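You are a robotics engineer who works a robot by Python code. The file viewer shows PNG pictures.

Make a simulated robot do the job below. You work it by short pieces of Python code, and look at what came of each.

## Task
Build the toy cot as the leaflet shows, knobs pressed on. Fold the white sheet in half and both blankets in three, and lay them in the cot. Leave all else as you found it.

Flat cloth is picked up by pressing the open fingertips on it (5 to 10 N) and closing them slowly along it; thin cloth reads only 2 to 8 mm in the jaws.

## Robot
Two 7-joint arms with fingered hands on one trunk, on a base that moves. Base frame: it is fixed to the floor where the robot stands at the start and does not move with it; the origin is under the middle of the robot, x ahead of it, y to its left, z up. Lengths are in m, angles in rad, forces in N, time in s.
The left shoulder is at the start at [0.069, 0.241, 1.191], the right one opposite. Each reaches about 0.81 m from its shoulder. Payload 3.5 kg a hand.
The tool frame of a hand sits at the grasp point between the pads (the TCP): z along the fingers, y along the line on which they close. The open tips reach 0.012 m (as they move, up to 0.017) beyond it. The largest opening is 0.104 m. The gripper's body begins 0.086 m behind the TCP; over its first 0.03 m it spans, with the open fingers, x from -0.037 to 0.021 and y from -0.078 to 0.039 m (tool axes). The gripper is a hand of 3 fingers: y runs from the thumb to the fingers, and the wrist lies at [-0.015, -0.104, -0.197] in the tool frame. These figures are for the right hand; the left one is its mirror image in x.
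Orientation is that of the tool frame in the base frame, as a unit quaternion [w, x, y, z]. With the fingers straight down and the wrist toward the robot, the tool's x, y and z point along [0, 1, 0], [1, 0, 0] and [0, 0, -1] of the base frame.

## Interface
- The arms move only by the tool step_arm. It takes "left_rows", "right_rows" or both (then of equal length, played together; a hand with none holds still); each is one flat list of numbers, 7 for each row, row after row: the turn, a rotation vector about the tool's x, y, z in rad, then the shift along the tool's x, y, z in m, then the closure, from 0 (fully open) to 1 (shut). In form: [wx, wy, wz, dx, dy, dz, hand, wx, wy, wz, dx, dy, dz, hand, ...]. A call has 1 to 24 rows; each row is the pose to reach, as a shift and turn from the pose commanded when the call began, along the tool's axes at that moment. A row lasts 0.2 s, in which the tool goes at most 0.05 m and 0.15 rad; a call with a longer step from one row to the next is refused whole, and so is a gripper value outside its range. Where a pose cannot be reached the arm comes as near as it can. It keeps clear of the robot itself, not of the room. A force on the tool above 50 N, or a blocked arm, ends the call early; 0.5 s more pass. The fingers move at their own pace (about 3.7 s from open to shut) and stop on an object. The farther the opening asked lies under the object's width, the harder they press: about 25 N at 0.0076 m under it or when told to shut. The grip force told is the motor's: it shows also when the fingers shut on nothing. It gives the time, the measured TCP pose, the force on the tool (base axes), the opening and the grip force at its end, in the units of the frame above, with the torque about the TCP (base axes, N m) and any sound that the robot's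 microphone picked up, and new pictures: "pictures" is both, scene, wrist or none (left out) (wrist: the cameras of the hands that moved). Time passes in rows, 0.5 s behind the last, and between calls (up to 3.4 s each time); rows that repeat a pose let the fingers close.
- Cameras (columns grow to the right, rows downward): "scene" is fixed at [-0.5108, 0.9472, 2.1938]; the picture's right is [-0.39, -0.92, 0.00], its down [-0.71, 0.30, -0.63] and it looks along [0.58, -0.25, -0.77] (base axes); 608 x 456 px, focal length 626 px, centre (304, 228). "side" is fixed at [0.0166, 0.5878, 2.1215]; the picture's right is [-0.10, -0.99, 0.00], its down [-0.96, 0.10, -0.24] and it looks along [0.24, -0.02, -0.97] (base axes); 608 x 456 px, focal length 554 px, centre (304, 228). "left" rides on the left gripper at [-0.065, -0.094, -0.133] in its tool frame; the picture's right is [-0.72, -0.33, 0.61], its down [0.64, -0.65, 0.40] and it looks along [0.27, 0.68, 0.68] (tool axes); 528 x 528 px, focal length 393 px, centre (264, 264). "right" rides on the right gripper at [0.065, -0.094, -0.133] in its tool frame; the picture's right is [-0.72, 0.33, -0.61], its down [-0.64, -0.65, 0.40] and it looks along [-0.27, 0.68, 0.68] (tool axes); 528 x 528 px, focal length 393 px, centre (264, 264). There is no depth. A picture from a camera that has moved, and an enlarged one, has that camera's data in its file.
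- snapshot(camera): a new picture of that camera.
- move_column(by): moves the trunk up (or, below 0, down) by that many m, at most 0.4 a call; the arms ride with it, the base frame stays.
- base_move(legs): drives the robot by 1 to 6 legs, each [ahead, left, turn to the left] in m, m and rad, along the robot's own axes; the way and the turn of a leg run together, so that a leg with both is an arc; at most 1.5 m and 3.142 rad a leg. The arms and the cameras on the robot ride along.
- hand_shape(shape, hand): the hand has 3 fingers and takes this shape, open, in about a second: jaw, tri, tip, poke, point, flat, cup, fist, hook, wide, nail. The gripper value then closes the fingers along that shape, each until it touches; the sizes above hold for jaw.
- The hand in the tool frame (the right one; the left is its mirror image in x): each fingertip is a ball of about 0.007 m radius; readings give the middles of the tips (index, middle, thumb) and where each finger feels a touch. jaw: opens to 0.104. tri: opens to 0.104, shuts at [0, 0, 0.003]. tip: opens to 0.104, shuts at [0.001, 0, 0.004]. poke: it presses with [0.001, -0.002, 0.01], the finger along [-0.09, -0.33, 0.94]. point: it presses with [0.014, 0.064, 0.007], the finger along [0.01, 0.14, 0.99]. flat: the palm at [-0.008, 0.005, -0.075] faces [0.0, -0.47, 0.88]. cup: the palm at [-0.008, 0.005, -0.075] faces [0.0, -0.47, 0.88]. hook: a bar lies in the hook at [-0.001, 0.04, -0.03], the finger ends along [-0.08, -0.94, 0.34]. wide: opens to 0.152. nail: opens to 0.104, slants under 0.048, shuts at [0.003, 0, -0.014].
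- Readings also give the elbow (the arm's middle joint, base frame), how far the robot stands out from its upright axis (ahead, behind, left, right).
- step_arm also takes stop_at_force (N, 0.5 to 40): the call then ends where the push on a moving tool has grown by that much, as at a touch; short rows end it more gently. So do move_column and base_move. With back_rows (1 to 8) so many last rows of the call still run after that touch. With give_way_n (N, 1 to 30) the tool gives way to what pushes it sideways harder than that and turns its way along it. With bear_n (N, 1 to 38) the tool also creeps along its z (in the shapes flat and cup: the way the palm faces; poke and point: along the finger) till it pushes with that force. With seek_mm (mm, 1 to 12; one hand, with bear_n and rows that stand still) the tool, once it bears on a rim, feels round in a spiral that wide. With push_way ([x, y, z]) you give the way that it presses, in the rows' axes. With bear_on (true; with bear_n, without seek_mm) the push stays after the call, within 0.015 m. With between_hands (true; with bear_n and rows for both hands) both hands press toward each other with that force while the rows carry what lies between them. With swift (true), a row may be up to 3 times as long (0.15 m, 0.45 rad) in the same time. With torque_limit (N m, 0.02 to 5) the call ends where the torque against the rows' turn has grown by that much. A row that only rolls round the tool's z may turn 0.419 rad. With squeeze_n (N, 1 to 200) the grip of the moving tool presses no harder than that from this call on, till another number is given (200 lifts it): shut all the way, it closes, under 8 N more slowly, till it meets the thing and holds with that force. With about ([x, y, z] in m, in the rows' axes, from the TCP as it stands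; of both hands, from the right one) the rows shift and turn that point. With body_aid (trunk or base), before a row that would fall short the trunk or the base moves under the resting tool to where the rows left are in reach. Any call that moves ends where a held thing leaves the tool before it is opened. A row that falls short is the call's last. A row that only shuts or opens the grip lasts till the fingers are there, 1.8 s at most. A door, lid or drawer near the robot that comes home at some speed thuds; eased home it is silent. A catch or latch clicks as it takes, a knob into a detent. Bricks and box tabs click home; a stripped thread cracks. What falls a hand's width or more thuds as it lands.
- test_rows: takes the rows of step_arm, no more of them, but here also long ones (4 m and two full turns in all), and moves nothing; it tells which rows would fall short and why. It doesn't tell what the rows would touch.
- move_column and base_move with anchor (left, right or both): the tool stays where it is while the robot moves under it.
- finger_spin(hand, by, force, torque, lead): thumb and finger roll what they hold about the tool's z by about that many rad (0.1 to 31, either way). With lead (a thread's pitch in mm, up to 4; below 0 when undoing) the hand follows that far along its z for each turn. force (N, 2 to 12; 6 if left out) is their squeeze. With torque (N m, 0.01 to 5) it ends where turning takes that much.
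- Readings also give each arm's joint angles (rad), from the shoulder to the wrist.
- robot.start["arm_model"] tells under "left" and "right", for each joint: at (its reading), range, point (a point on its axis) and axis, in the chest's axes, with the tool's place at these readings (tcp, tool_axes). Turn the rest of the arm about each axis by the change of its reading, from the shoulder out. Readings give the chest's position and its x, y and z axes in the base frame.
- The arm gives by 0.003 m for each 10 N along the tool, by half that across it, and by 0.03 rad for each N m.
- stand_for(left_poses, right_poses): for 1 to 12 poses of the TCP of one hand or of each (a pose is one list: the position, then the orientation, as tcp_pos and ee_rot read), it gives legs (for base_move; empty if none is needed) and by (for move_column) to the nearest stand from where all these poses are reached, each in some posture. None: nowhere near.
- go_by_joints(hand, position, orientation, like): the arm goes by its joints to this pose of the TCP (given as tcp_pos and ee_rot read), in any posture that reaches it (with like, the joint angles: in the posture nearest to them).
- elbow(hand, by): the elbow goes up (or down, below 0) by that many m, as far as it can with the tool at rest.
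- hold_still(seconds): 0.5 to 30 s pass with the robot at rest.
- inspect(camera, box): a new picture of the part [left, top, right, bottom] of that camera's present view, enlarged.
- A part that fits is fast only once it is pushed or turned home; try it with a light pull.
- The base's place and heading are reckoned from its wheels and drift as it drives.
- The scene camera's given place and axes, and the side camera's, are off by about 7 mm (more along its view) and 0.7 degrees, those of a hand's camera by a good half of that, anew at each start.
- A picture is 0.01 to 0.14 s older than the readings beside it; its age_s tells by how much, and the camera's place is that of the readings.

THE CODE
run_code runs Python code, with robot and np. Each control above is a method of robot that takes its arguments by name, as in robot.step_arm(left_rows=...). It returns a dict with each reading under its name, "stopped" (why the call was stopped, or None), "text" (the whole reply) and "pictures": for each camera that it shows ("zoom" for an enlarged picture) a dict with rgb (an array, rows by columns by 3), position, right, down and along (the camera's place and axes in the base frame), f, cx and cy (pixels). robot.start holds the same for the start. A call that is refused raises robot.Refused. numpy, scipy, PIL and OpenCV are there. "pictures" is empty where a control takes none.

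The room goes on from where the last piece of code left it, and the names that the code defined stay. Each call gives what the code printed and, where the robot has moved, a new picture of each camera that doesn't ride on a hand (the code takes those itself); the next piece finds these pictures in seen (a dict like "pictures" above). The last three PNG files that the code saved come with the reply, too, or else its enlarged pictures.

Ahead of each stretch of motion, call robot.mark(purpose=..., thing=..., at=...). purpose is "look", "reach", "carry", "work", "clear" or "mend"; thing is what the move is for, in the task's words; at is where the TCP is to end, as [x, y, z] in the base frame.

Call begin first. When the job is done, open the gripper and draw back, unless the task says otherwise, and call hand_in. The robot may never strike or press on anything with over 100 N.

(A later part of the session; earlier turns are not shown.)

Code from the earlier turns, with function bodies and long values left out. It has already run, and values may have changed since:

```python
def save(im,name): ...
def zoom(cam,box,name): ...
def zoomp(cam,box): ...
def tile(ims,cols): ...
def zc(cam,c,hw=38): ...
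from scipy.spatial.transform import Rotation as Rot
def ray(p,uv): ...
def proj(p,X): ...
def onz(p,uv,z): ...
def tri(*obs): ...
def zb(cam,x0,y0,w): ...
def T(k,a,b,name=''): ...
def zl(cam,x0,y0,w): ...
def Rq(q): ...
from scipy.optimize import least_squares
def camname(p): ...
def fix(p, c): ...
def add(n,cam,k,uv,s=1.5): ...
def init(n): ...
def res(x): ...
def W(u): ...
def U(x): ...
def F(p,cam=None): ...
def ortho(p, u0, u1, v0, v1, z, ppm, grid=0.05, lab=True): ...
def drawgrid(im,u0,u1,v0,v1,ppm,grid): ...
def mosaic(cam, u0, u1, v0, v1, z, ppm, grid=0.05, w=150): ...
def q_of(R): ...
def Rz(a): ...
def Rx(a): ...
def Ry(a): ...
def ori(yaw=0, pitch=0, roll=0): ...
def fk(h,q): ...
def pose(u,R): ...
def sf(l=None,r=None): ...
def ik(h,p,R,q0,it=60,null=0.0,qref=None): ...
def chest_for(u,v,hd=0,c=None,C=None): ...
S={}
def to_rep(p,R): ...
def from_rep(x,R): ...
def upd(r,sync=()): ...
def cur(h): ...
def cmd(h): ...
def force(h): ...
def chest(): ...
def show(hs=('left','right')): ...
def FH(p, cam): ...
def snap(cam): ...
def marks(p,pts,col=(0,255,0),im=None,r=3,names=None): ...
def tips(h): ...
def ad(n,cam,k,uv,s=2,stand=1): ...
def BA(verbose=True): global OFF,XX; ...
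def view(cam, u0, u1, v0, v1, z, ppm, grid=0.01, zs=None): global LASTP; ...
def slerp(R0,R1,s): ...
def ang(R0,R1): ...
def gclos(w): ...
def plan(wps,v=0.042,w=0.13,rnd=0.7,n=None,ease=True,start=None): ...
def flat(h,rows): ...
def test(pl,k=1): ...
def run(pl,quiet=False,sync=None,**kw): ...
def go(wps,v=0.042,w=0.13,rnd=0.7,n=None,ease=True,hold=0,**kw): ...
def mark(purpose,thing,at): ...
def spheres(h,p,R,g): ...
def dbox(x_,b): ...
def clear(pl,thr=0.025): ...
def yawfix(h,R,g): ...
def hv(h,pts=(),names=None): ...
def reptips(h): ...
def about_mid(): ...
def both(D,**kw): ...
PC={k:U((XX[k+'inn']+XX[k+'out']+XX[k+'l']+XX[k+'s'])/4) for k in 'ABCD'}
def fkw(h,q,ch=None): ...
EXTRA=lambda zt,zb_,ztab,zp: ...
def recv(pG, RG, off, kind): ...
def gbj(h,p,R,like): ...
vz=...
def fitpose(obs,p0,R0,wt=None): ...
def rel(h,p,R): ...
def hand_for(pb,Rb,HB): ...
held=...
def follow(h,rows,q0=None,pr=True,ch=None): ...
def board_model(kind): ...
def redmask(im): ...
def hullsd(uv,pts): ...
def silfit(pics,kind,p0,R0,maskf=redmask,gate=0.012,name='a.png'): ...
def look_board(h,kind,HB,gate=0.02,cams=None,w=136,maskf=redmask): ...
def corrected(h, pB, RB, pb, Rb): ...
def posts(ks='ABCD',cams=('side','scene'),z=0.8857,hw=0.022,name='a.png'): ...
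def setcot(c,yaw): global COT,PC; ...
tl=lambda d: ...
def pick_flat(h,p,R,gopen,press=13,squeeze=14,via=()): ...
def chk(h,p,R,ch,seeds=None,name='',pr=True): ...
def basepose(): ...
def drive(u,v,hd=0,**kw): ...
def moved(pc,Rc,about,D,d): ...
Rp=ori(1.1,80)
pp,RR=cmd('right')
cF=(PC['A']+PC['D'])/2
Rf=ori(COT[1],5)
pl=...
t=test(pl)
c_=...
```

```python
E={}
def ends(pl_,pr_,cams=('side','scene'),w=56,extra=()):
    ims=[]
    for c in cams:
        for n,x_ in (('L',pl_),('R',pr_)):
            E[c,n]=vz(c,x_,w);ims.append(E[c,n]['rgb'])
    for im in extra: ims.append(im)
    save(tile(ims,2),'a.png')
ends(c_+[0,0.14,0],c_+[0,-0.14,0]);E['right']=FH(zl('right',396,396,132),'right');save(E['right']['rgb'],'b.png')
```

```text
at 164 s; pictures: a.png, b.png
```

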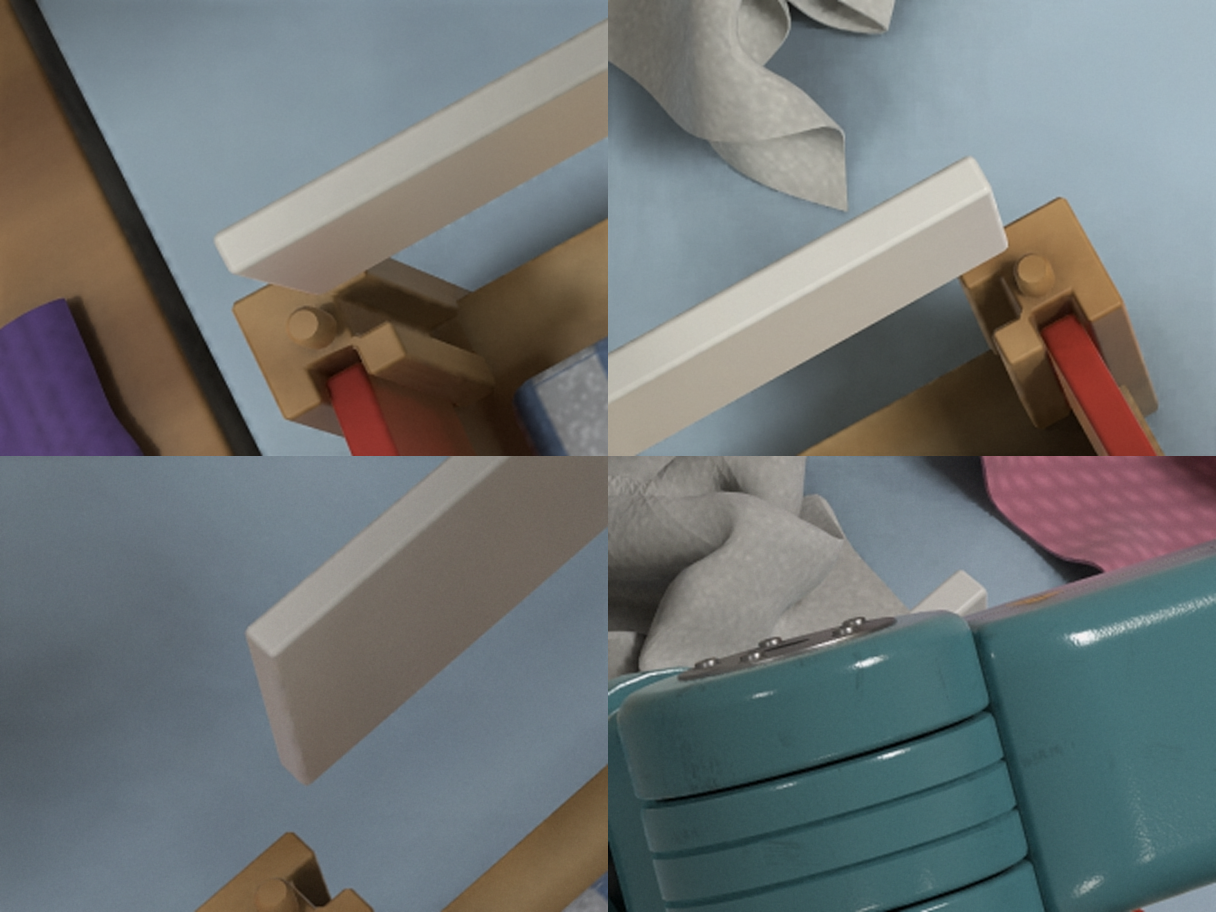

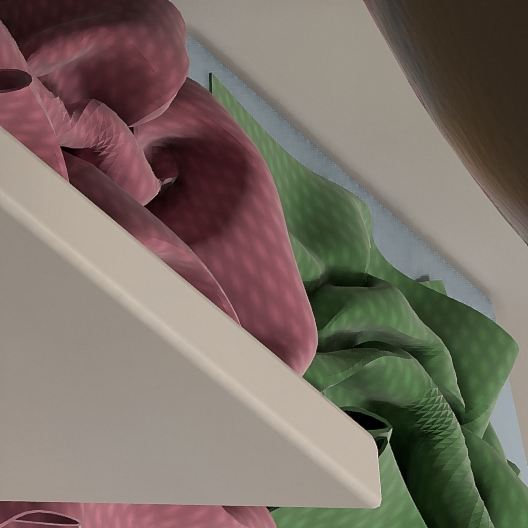

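```python
WL,WH,WT=0.1523,0.060,0.0044
def wc(s): return ({'L':WL,'R':-WL}[s[0]],{'t':WH,'b':0}[s[1]],{'+':WT,'-':-WT}[s[2]])
o_=[(E['side','L'],wc('Lt+'),(213,236)),(E['side','L'],wc('Lt-'),(233,274)),(E['side','L'],wc('Lb-'),(325,295)),
(E['side','R'],wc('Rt+'),(363,155)),(E['side','R'],wc('Rt-'),(382,192)),(E['side','R'],wc('Rb-'),(401,247)),
(E['scene','L'],wc('Lt+'),(245,175)),(E['scene','L'],wc('Lt-'),(271,201)),(E['scene','L'],wc('Lb-'),(307,330)),(E['scene','L'],wc('Lb+'),(283,306)),
(E['scene','R'],wc('Rt+'),(355,113)),(E['scene','R'],wc('Rt-'),(380,138))]
RW=Rz(COT[1])@np.array([[0,1,0],[0,0,1],[1,0,0.]]).T
pB,RB=fitpose(o_,cur('right')[0]+[0,0,-0.05],RW);HB=rel('right',pB,RB)
print('ends',pB+RB@[WL,0,0],pB-RB@[WL,0,0],'up',RB[:,1]);print(HB);print(proj(E['right'],W(pB+RB@wc('Rt+'))),proj(E['right'],W(pB+RB@wc('Rt-'))))
print(tri((E['side','L'],(213,236)),(E['scene','L'],(245,175)))[0]-tri((E['side','R'],(363,155)),(E['scene','R'],(355,113)))[0])
tw=lambda d: Rx(-d)@RW
pl=plan({'right':[corrected('right',pB,RB,np.array([cF[0],cF[1],z]),tw(d)) for z,d in ((0.906,0),(0.893,1.5))]},v=0.008,w=0.03)
clear(pl,0.03);t=test(pl)
if t.startswith('every'):
    run(pl);posts('DA',name='b.png')
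```

```text
res mm [-0.1 -0.4  0.   0.  -1.2 -0.2  0.3 -0.3  0.8 -0.   0.2  0.2 -0.1 -0.   0.6  0.5  0.2  0.9 -0.7  0.1 -0.5 -0.1  0.3 -0.4]
ends [0.5851 0.795  0.9288] [0.5844 0.4904 0.9249] up [-0.0715 -0.0123  0.9974]
(array([-0.0035, -0.0039,  0.0485]), array([[ 0.9999, -0.0092,  0.0137],
       [-0.0135,  0.0191,  0.9997],
       [-0.0095, -0.9998,  0.019 ]]))
[363.7505 422.6666] [369.3609 496.2339]
[-0.1263  0.2769  0.0036]
rows 6 close: {}
test: every row is in reach
right fingertips at the last pose, as now bent (base frame): [[0.257, 0.856, 0.939], [0.264, 0.84, 0.938], [0.243, 0.841, 0.939]]
t 165.3 stopped None
  right p [0.5869 0.6521 0.942 ] err mm [ 2.  -1.7  1.1] deg [ 0.2 -0.   0.1] F [-0.6 -0.1 -0.3] w 0.0032 g 13.5 q [ 1.4  -0.18 -1.34  1.18  0.53 -1.56  1.27] elb [0.38 0.39 1.11]
  | right_touch: [[0.0057, 0.001, 0.0031], [-0.0118, 0.0002, 0.0042], [-0.0018, -0.0082, 0.0034]]
  | right joints allow a turn about the tool's z of: [0.524, -1.745]
at 165 s; pictures: scene, side, b.png
```

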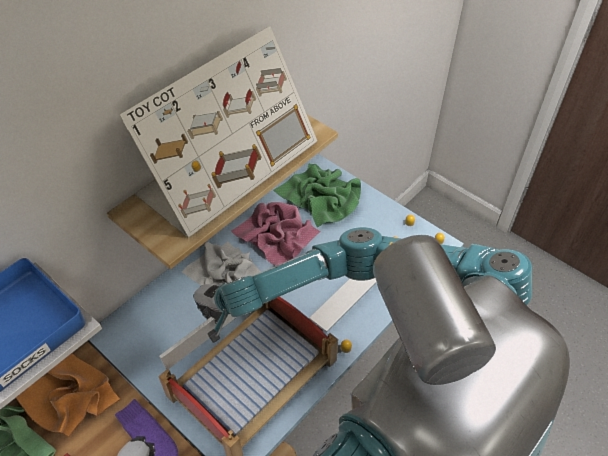

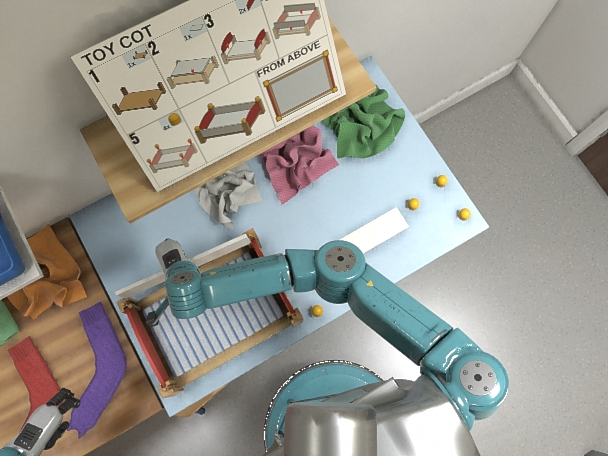

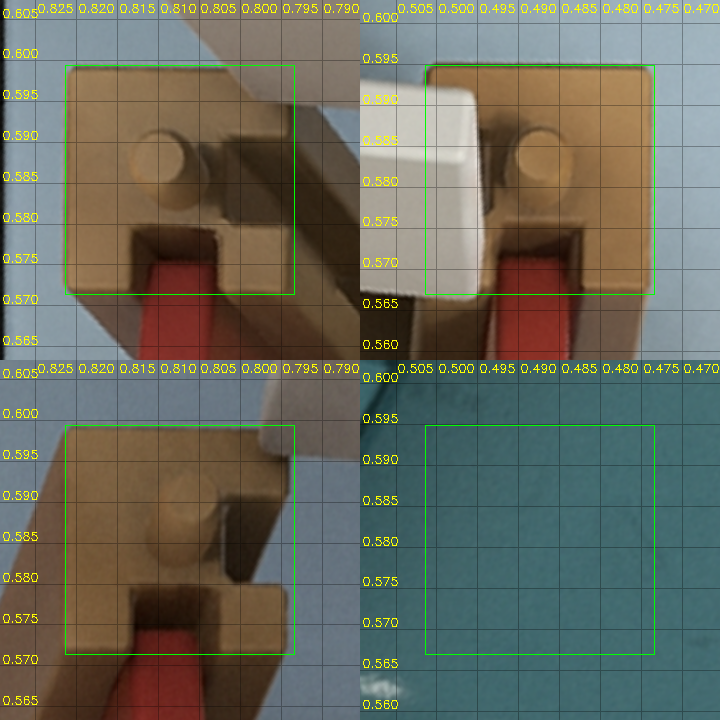

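```python
print(S['right_fingertips'])
ends(PC['D']+[0.01,-0.01,0.03],PC['A']+[-0.01,0.01,0.03])
```

```text
[[0.0061, 0.0061, 0.0043], [-0.0116, 0.0046, 0.004], [-0.0012, -0.013, 0.0021]]
at 165 s; pictures: a.png
```

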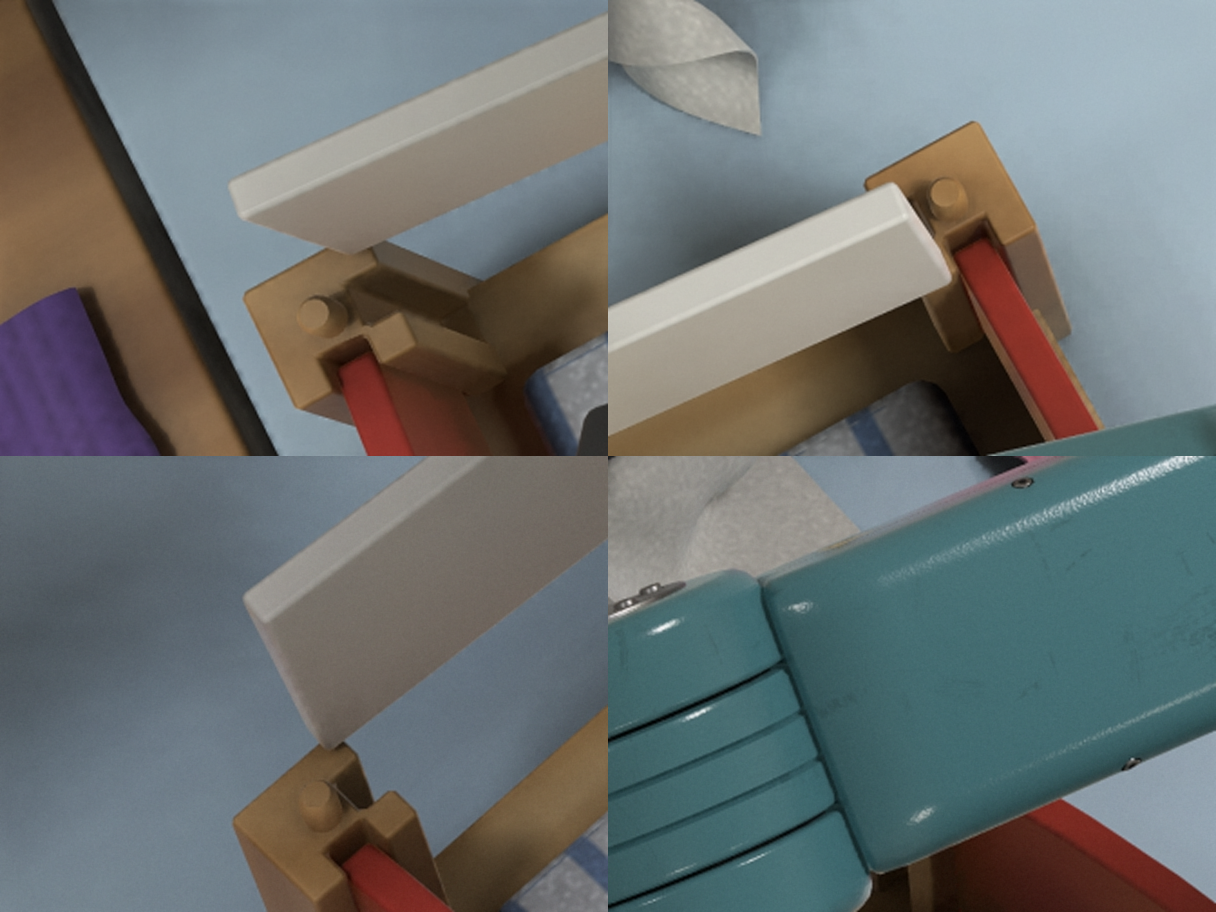

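```python
def fitw(o_,HB,h='right',wt=1.5):
    p0,R0=held(h,HB);ph=cur(h)[0];m0=R0.T@(ph-p0)
    def res(x):
        R=Rot.from_rotvec(x[3:]).as_matrix()@R0;r=[]
        for pic,m,uv in o_:
            X=W(p0+x[:3]+R@np.array(m));d=(X-pic['position'])@np.array(pic['along'])
            r+=list((proj(pic,X)-uv)*d/pic['f']*1000)
        return np.r_[r,wt*1000*(R.T@(ph-p0-x[:3])-m0)*[0.3,1,0.1]]
    s=least_squares(res,np.zeros(6),loss='soft_l1');print('res mm',np.round(s.fun,1))
    p,R=p0+s.x[:3],Rot.from_rotvec(s.x[3:]).as_matrix()@R0
    print('ends',p+R@[WL,0,0],p-R@[WL,0,0],'up',R[:,1]);return p,R
o_=[(E['side','L'],wc('Lt+'),(227,181)),(E['side','L'],wc('Lt-'),(243,219)),(E['side','L'],wc('Lb-'),(350,256)),
(E['side','R'],wc('Rt+'),(284,181)),(E['side','R'],wc('Rt-'),(301,218)),(E['side','R'],wc('Rb-'),(345,282)),
(E['scene','L'],wc('Lt+'),(242,140)),(E['scene','L'],wc('Lt-'),(266,168)),(E['scene','L'],wc('Lb-'),(329,296)),(E['scene','L'],wc('Lb+'),(307,271))]
pB,RB=fitw(o_,HB);HB=rel('right',pB,RB);print(HB,PC)
r=go({'right':[corrected('right',pB,RB,np.array([cF[0],cF[1],0.893]),tw(1.5))]},w=0.015,v=0.002);print(S['right_fingertips'])
posts('DA',name='b.png')
```

```text
res mm [-0.2 -0.2 -0.4  0.3  0.1 -0.2  0.4 -0.4  0.4  0.   0.1 -0.1 -0.2  0.  -0.1  0.2  0.2  0.5 -0.1 -0.2  0.  -0.  -0. ]
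ends [0.5993 0.7975 0.8864] [0.5667 0.495  0.9012] up [0.0161 0.0471 0.9988]
(array([-0.0042, -0.0046,  0.0484]), array([[ 0.9964,  0.0108, -0.0842],
       [ 0.0838,  0.032 ,  0.996 ],
       [ 0.0135, -0.9994,  0.031 ]])) {'A': array([0.5809, 0.4873, 0.8857]), 'B': array([0.3709, 0.4903, 0.8857]), 'C': array([0.3753, 0.8103, 0.8857]), 'D': array([0.5853, 0.8073, 0.8857])}
t 167.1 stopped None
  right p [0.5859 0.6529 0.9408] err mm [ 2.1 -1.1  0.5] deg [-0.2 -0.  -0.4] F [ 0.2  0.5 -0.5] w 0.0029 g 14.3 q [ 1.52 -0.12 -1.51  1.24  0.71 -1.43  1.33] elb [0.39 0.37 1.14]
  | right_touch: [[0.006, 0.0022, 0.0038], [-0.0125, -0.0019, 0.0028], [-0.0011, -0.0092, 0.0025]]
  | right joints allow a turn about the tool's z of: [0.524, -1.745]
[[0.0061, 0.0061, 0.0043], [-0.0126, 0.0028, 0.0033], [0.0005, -0.0142, 0.0033]]
at 167 s; pictures: scene, side, b.png
```

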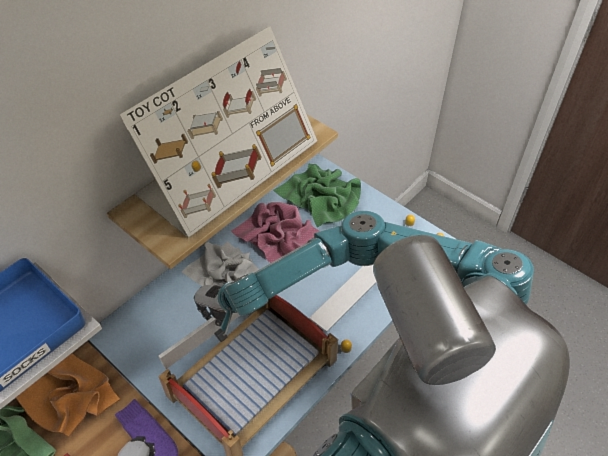

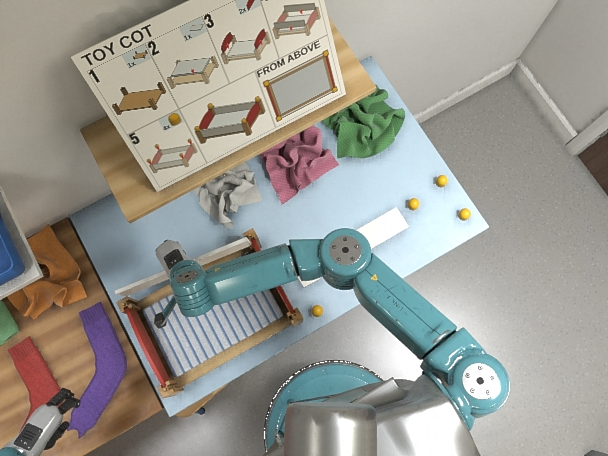

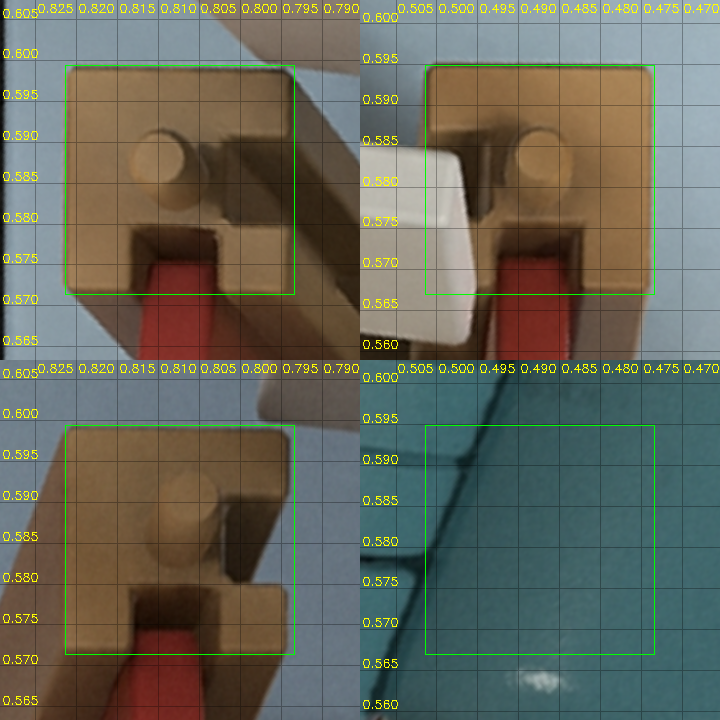

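```python
ends(PC['D']+[0.01,-0.01,0.03],PC['A']+[-0.01,0.01,0.03])
```

```text
at 167 s; pictures: a.png
```

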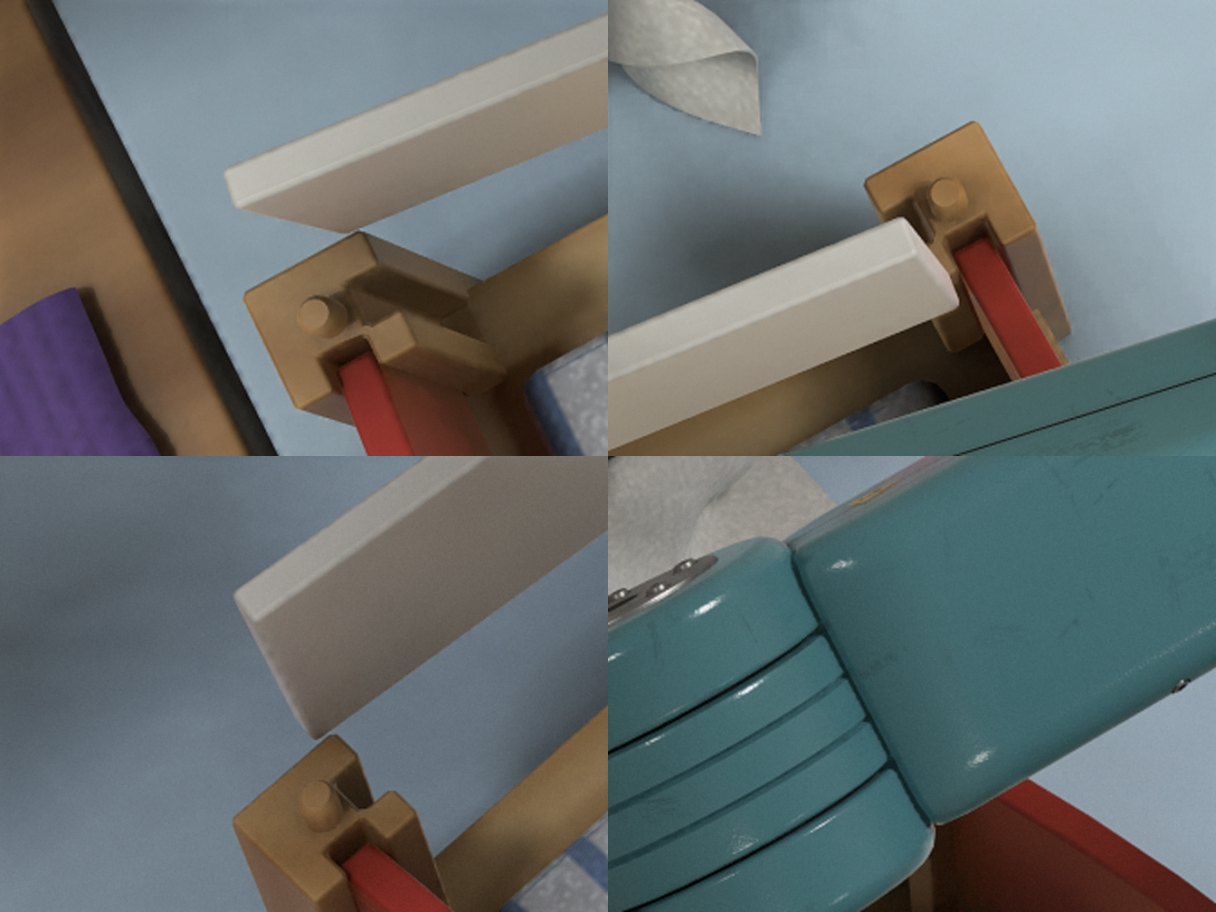

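```python
o_=[(E['side','L'],wc('Lt+'),(222,171)),(E['side','L'],wc('Lt-'),(236,208)),(E['side','L'],wc('Lb-'),(345,235)),
(E['side','R'],wc('Rt+'),(296,215)),(E['side','R'],wc('Rt-'),(311,253)),(E['side','R'],wc('Rb-'),(353,305)),
(E['scene','L'],wc('Lt+'),(232,138)),(E['scene','L'],wc('Lt-'),(254,166)),(E['scene','L'],wc('Lb-'),(315,285)),(E['scene','L'],wc('Lb+'),(294,260))]
pB,RB=fitw(o_,HB);HB=rel('right',pB,RB);print(HB)
r=upd(robot.hold_still(seconds=2));show(('right',));print(S['right_fingertips'])
def ends_m(pB,RB,pl_,pr_,w=56):
    ims=[]
    for c in ('side','scene'):
        for n,x_ in (('L',pl_),('R',pr_)):
            E[c,n]=vz(c,x_,w);ims.append(marks(E[c,n],[pB+RB@wc(n+a+b) for a in 'tb' for b in '+-']))
    save(tile(ims,2),'a.png')
ends_m(pB,RB,PC['D']+[0.01,-0.01,0.03],PC['A']+[-0.01,0.01,0.03])
```

```text
res mm [-0.1 -0.5 -0.1  0.3 -0.2 -0.2 -0.  -0.3  0.1  0.2 -0.1  0.1 -0.  -0.2  0.2  0.3  0.3  0.6 -0.  -0.4 -0.  -0.   0.1]
ends [0.6046 0.7972 0.8839] [0.5615 0.4961 0.9012] up [-0.0179  0.0601  0.998 ]
(array([-0.005 , -0.0046,  0.0483]), array([[ 0.9786,  0.0392, -0.2021],
       [ 0.2016,  0.0153,  0.9793],
       [ 0.0415, -0.9991,  0.0071]]))
t 169.1 stopped None
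  right p [0.586  0.6528 0.9409] err mm [ 2.3 -1.2  0.6] deg [-0.2 -0.  -0.4] F [ 0.   0.  -0.6] w 0.0032 g 14.1 q [ 1.52 -0.12 -1.51  1.24  0.71 -1.43  1.33] elb [0.39 0.37 1.14]
  | left_mean force: [-0.13, -0.55, -1.46]
  | right_mean force: [-0.26, 0.11, -0.53]
  | right_touch: [[0.0065, 0.0017, 0.0032], [-0.0122, -0.0023, 0.0033], [-0.0016, -0.0087, 0.0032]]
[[0.0052, 0.0059, 0.0022], [-0.0126, 0.0028, 0.0033], [0.0005, -0.0142, 0.0033]]
at 169 s; pictures: scene, side, a.png
```

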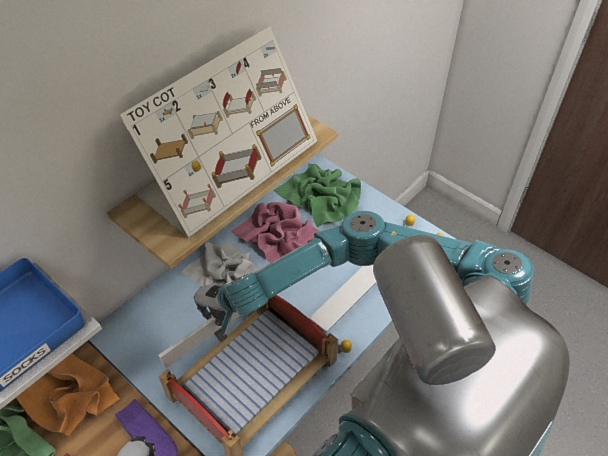

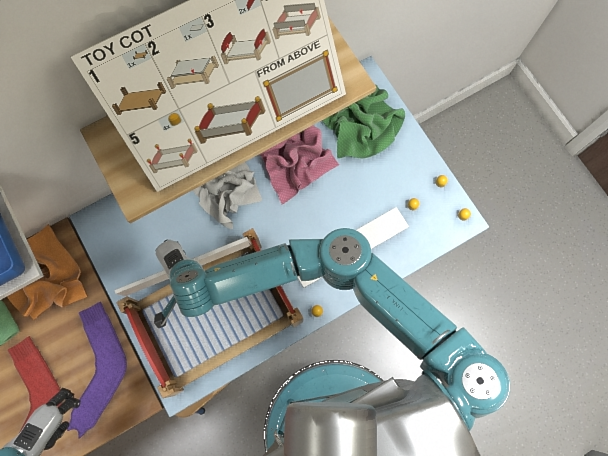

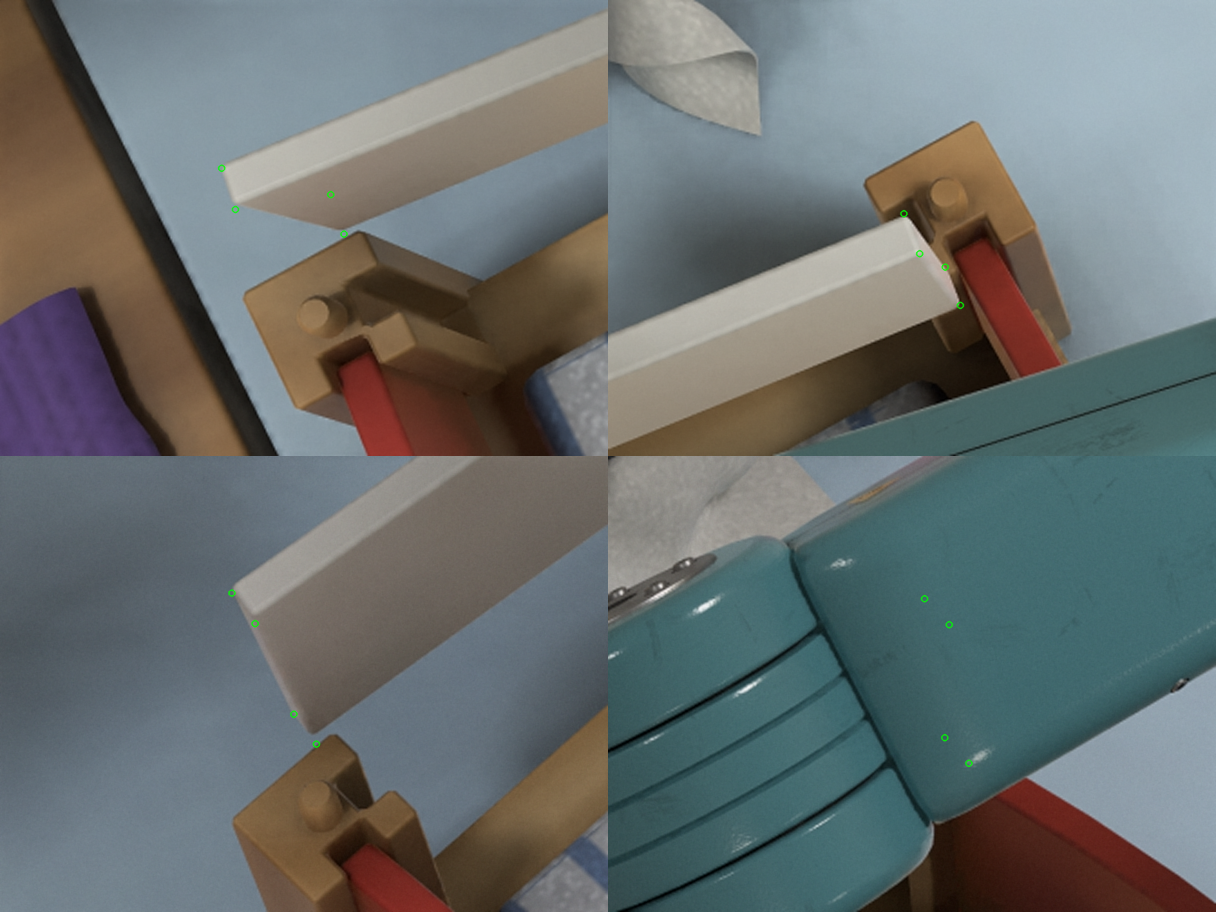

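```python
RB=Rx(0.5)@RB;HB=rel('right',pB,RB)
pc,Rc=cmd('right')
wp=[(pc+[0,0,0.008],Rc)]+[corrected('right',pB,RB,np.array([cF[0],cF[1],z]),tw(1.5)) for z in (0.899,0.893)]
pl=plan({'right':wp},v=0.004,w=0.025,rnd=0.4);t=test(pl)
if t.startswith('every'):
    run(pl);print(S['right_fingertips'])
    pB,RB=held('right',HB);print(pB+RB@[WL,0,0],pB-RB@[WL,0,0])
    ends_m(pB,RB,PC['D']+[0.0,-0.01,0.03],PC['A']+[-0.0,0.01,0.03]);posts('DA',name='b.png')
```

```text
test: every row is in reach
right fingertips at the last pose, as now bent (base frame): [[0.256, 0.856, 0.939], [0.264, 0.839, 0.939], [0.242, 0.84, 0.939]]
t 171.7 stopped None
  right p [0.5859 0.6528 0.9419] err mm [ 1.9 -0.8  1. ] deg [ 0.2  0.2 -0.3] F [-0.   0.1 -0.8] w 0.0036 g 14.7 q [ 1.51 -0.06 -1.48  1.29  0.75 -1.34  1.21] elb [0.39 0.35 1.13]
  | right_touch: [[0.0059, 0.0014, 0.0035], [-0.0108, -0.0003, 0.0033], [-0.0025, -0.0086, 0.0024]]
  | right joints allow a turn about the tool's z of: [0.698, -1.571]
[[0.0052, 0.0059, 0.0022], [-0.0122, 0.0031, 0.0027], [-0.0007, -0.0141, 0.0021]]
[0.5844 0.8001 0.8906] [0.5804 0.4955 0.8964]
at 172 s; pictures: scene, side, a.png, b.png
```

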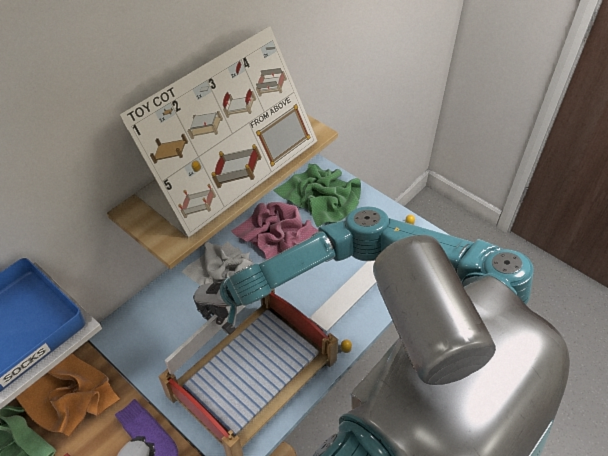

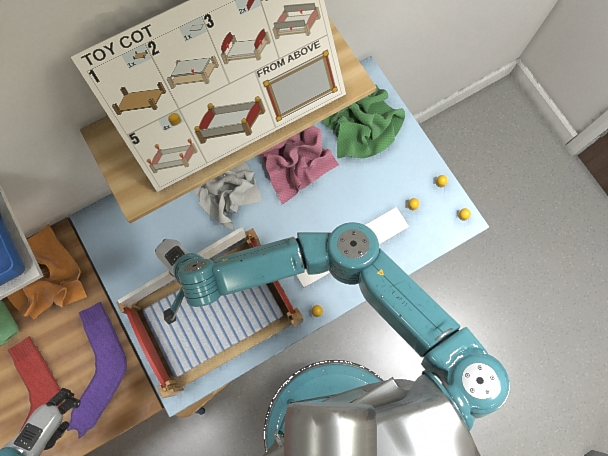

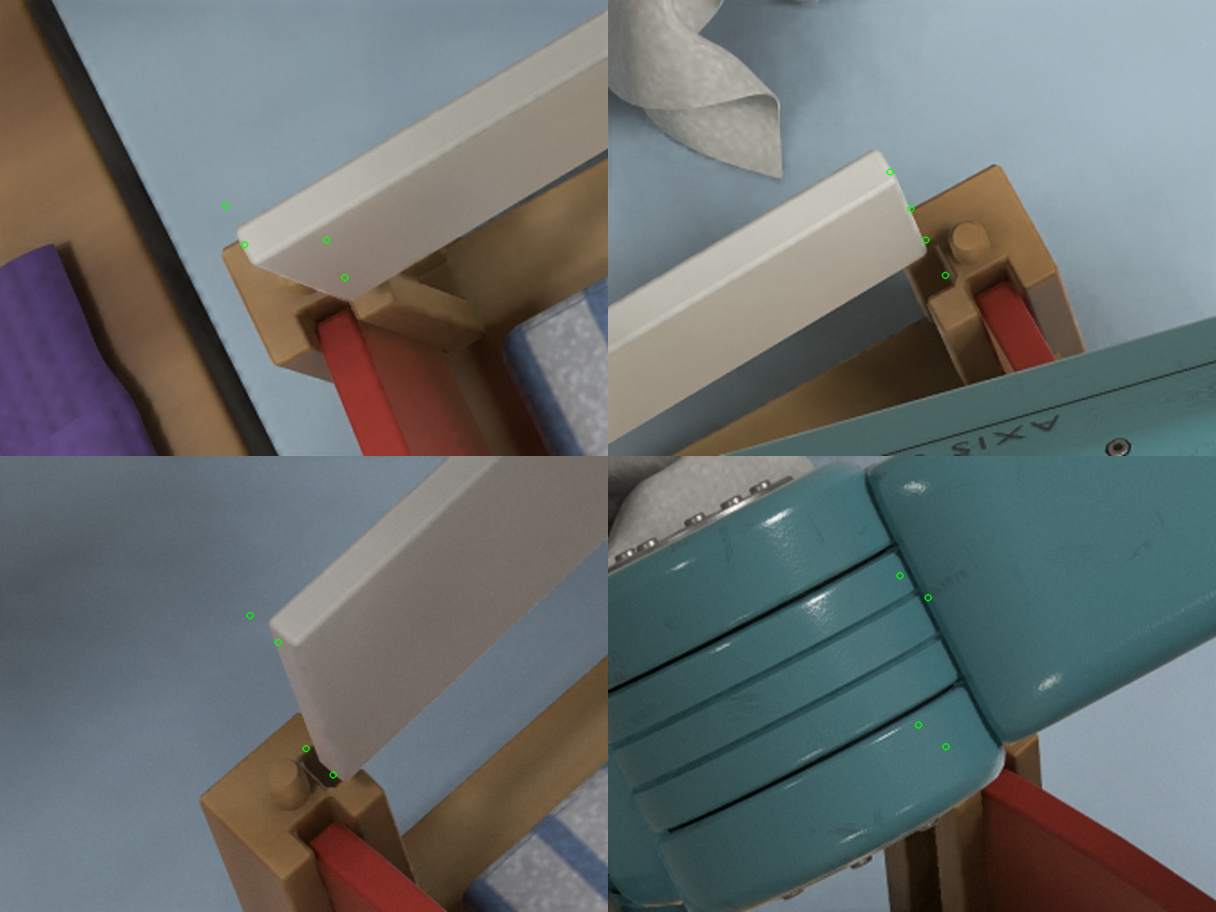

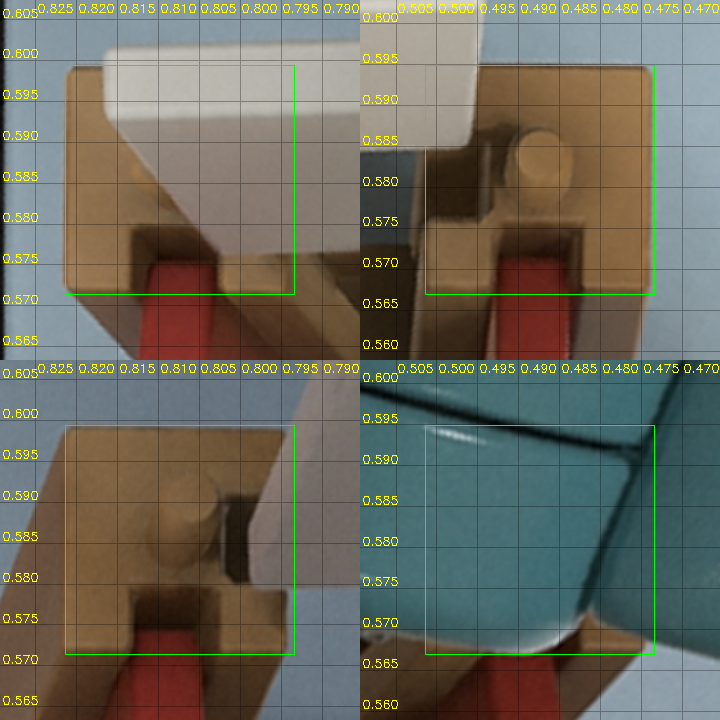

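```python
o_=[(E['side','L'],wc('Lt+'),(235,231)),(E['side','L'],wc('Lt-'),(254,266)),(E['side','L'],wc('Lb-'),(352,302)),
(E['side','R'],wc('Rt+'),(270,148)),(E['side','R'],wc('Rt-'),(289,183)),(E['side','R'],wc('Rb-'),(320,254)),
(E['scene','L'],wc('Lt+'),(268,165)),(E['scene','L'],wc('Lt-'),(296,190)),(E['scene','L'],wc('Lb-'),(346,326)),(E['scene','L'],wc('Lb+'),(319,302))]
pB,RB=fitw(o_,HB);HB=rel('right',pB,RB);print(HB)
def steer(end,target,tilt,pB,RB):
    # keep the rail's heading; give it this tilt (left end lower if >0) and put one bottom end on the target
    x_=RB[:,0];yaw=np.degrees(np.arctan2(-x_[0],x_[1]))
    Rb=Rz(yaw)@Rx(-tilt)@np.array([[0,1,0],[0,0,1],[1,0,0.]]).T
    return corrected('right',pB,RB,np.array(target)-Rb@[WL*end,0,0],Rb)
r=go({'right':[steer(1,[0.5854,0.7998,0.8878],2.2,pB,RB)]},v=0.002,w=0.012);print(S['right_fingertips'])
pB,RB=held('right',HB);print(pB+RB@[WL,0,0],pB-RB@[WL,0,0])
def slotview(k,cams=('side','scene'),name='b.png'): posts(k,cams,hw=0.016,name=name)
posts('DA',name='b.png')
```

```text
res mm [-0.1 -0.7  0.3 -0.  -0.7 -0.1  0.  -0.3  0.7 -0.1  0.2 -0.1 -0.   0.1  0.3  0.3  0.   0.7 -0.3  0.4  0.2 -0.3 -0.1]
ends [0.5785 0.8008 0.8946] [0.5874 0.4964 0.8924] up [ 0.004 -0.007  1.   ]
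(array([-0.0042, -0.004 ,  0.0483]), array([[ 0.9869,  0.0049, -0.161 ],
       [ 0.1609,  0.0096,  0.9869],
       [ 0.0064, -0.9999,  0.0087]]))
t 173.1 stopped None
  right p [0.5925 0.6533 0.9412] err mm [ 1.9 -1.5  0.5] deg [ 0.3 -0.  -0.4] F [-0.6 -0.5 -0.8] w 0.0036 g 14.2 q [ 1.52 -0.1  -1.49  1.22  0.75 -1.35  1.17] elb [0.39 0.36 1.14]
  | right_touch: [[0.0066, 0.0025, 0.0033], [-0.0108, -0.0008, 0.0024], [-0.0025, -0.009, 0.0038]]
  | right joints allow a turn about the tool's z of: [0.698, -1.396]
[[0.0052, 0.0059, 0.0022], [-0.0122, 0.0031, 0.0027], [-0.0007, -0.0141, 0.0021]]
[0.5856 0.7991 0.8874] [0.5943 0.4949 0.8987]
at 173 s; pictures: scene, side, b.png
```

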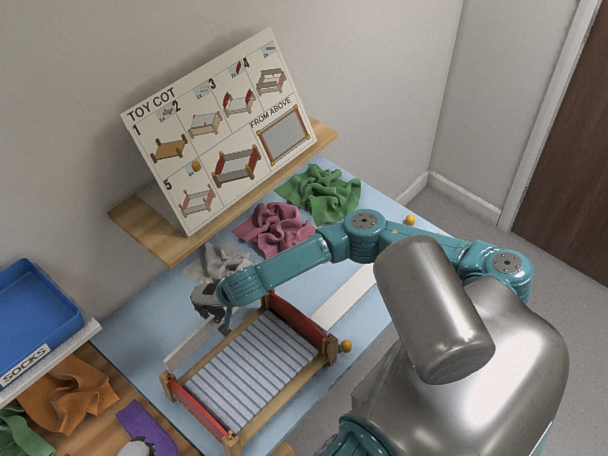

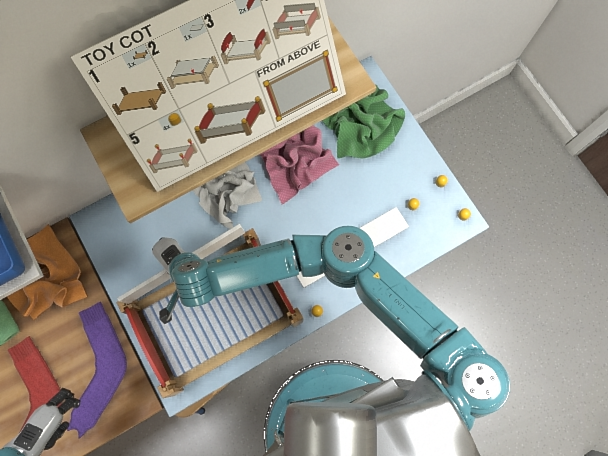

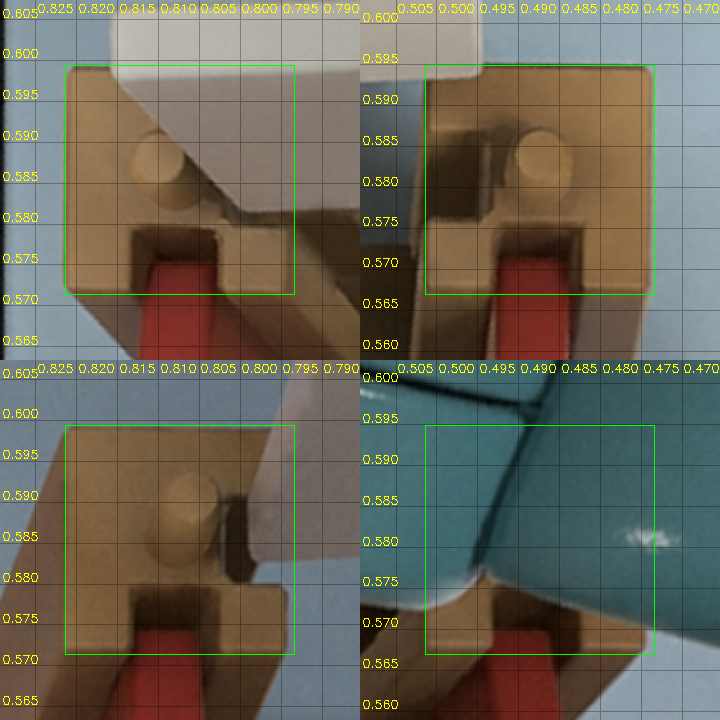

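```python
pc,Rc=cmd('right')
r=go({'right':[(pc+[0.0006,0.0004,-0.002],),(pc+[0.0006,0.0004,-0.009],)]},v=0.0025,rnd=0,ease=False);print(S['right_fingertips'])
pB,RB=held('right',HB);print(pB+RB@[WL,0,0],pB-RB@[WL,0,0])
posts('DA',name='b.png');ends_m(pB,RB,PC['D']+[0.0,-0.01,0.03],PC['A']+[-0.0,0.01,0.03])
```

```text
t 174.2 stopped None
  right p [0.5932 0.654  0.933 ] err mm [ 2.  -1.3  1.3] deg [ 0.3 -0.  -0.4] F [-0.4  0.4 -0.7] w 0.0036 g 14.4 q [ 1.5  -0.1  -1.5   1.21  0.74 -1.33  1.17] elb [0.39 0.36 1.13]
  | right_touch: [[0.0065, 0.0024, 0.0021], [-0.011, -0.0013, 0.0031], [-0.0022, -0.0087, 0.0029]]
  | right joints allow a turn about the tool's z of: [0.698, -1.396]
[[0.0052, 0.0059, 0.0022], [-0.0122, 0.0031, 0.0027], [-0.0007, -0.0141, 0.0021]]
[0.5864 0.7998 0.8792] [0.5951 0.4955 0.8905]
at 174 s; pictures: scene, side, b.png, a.png
```

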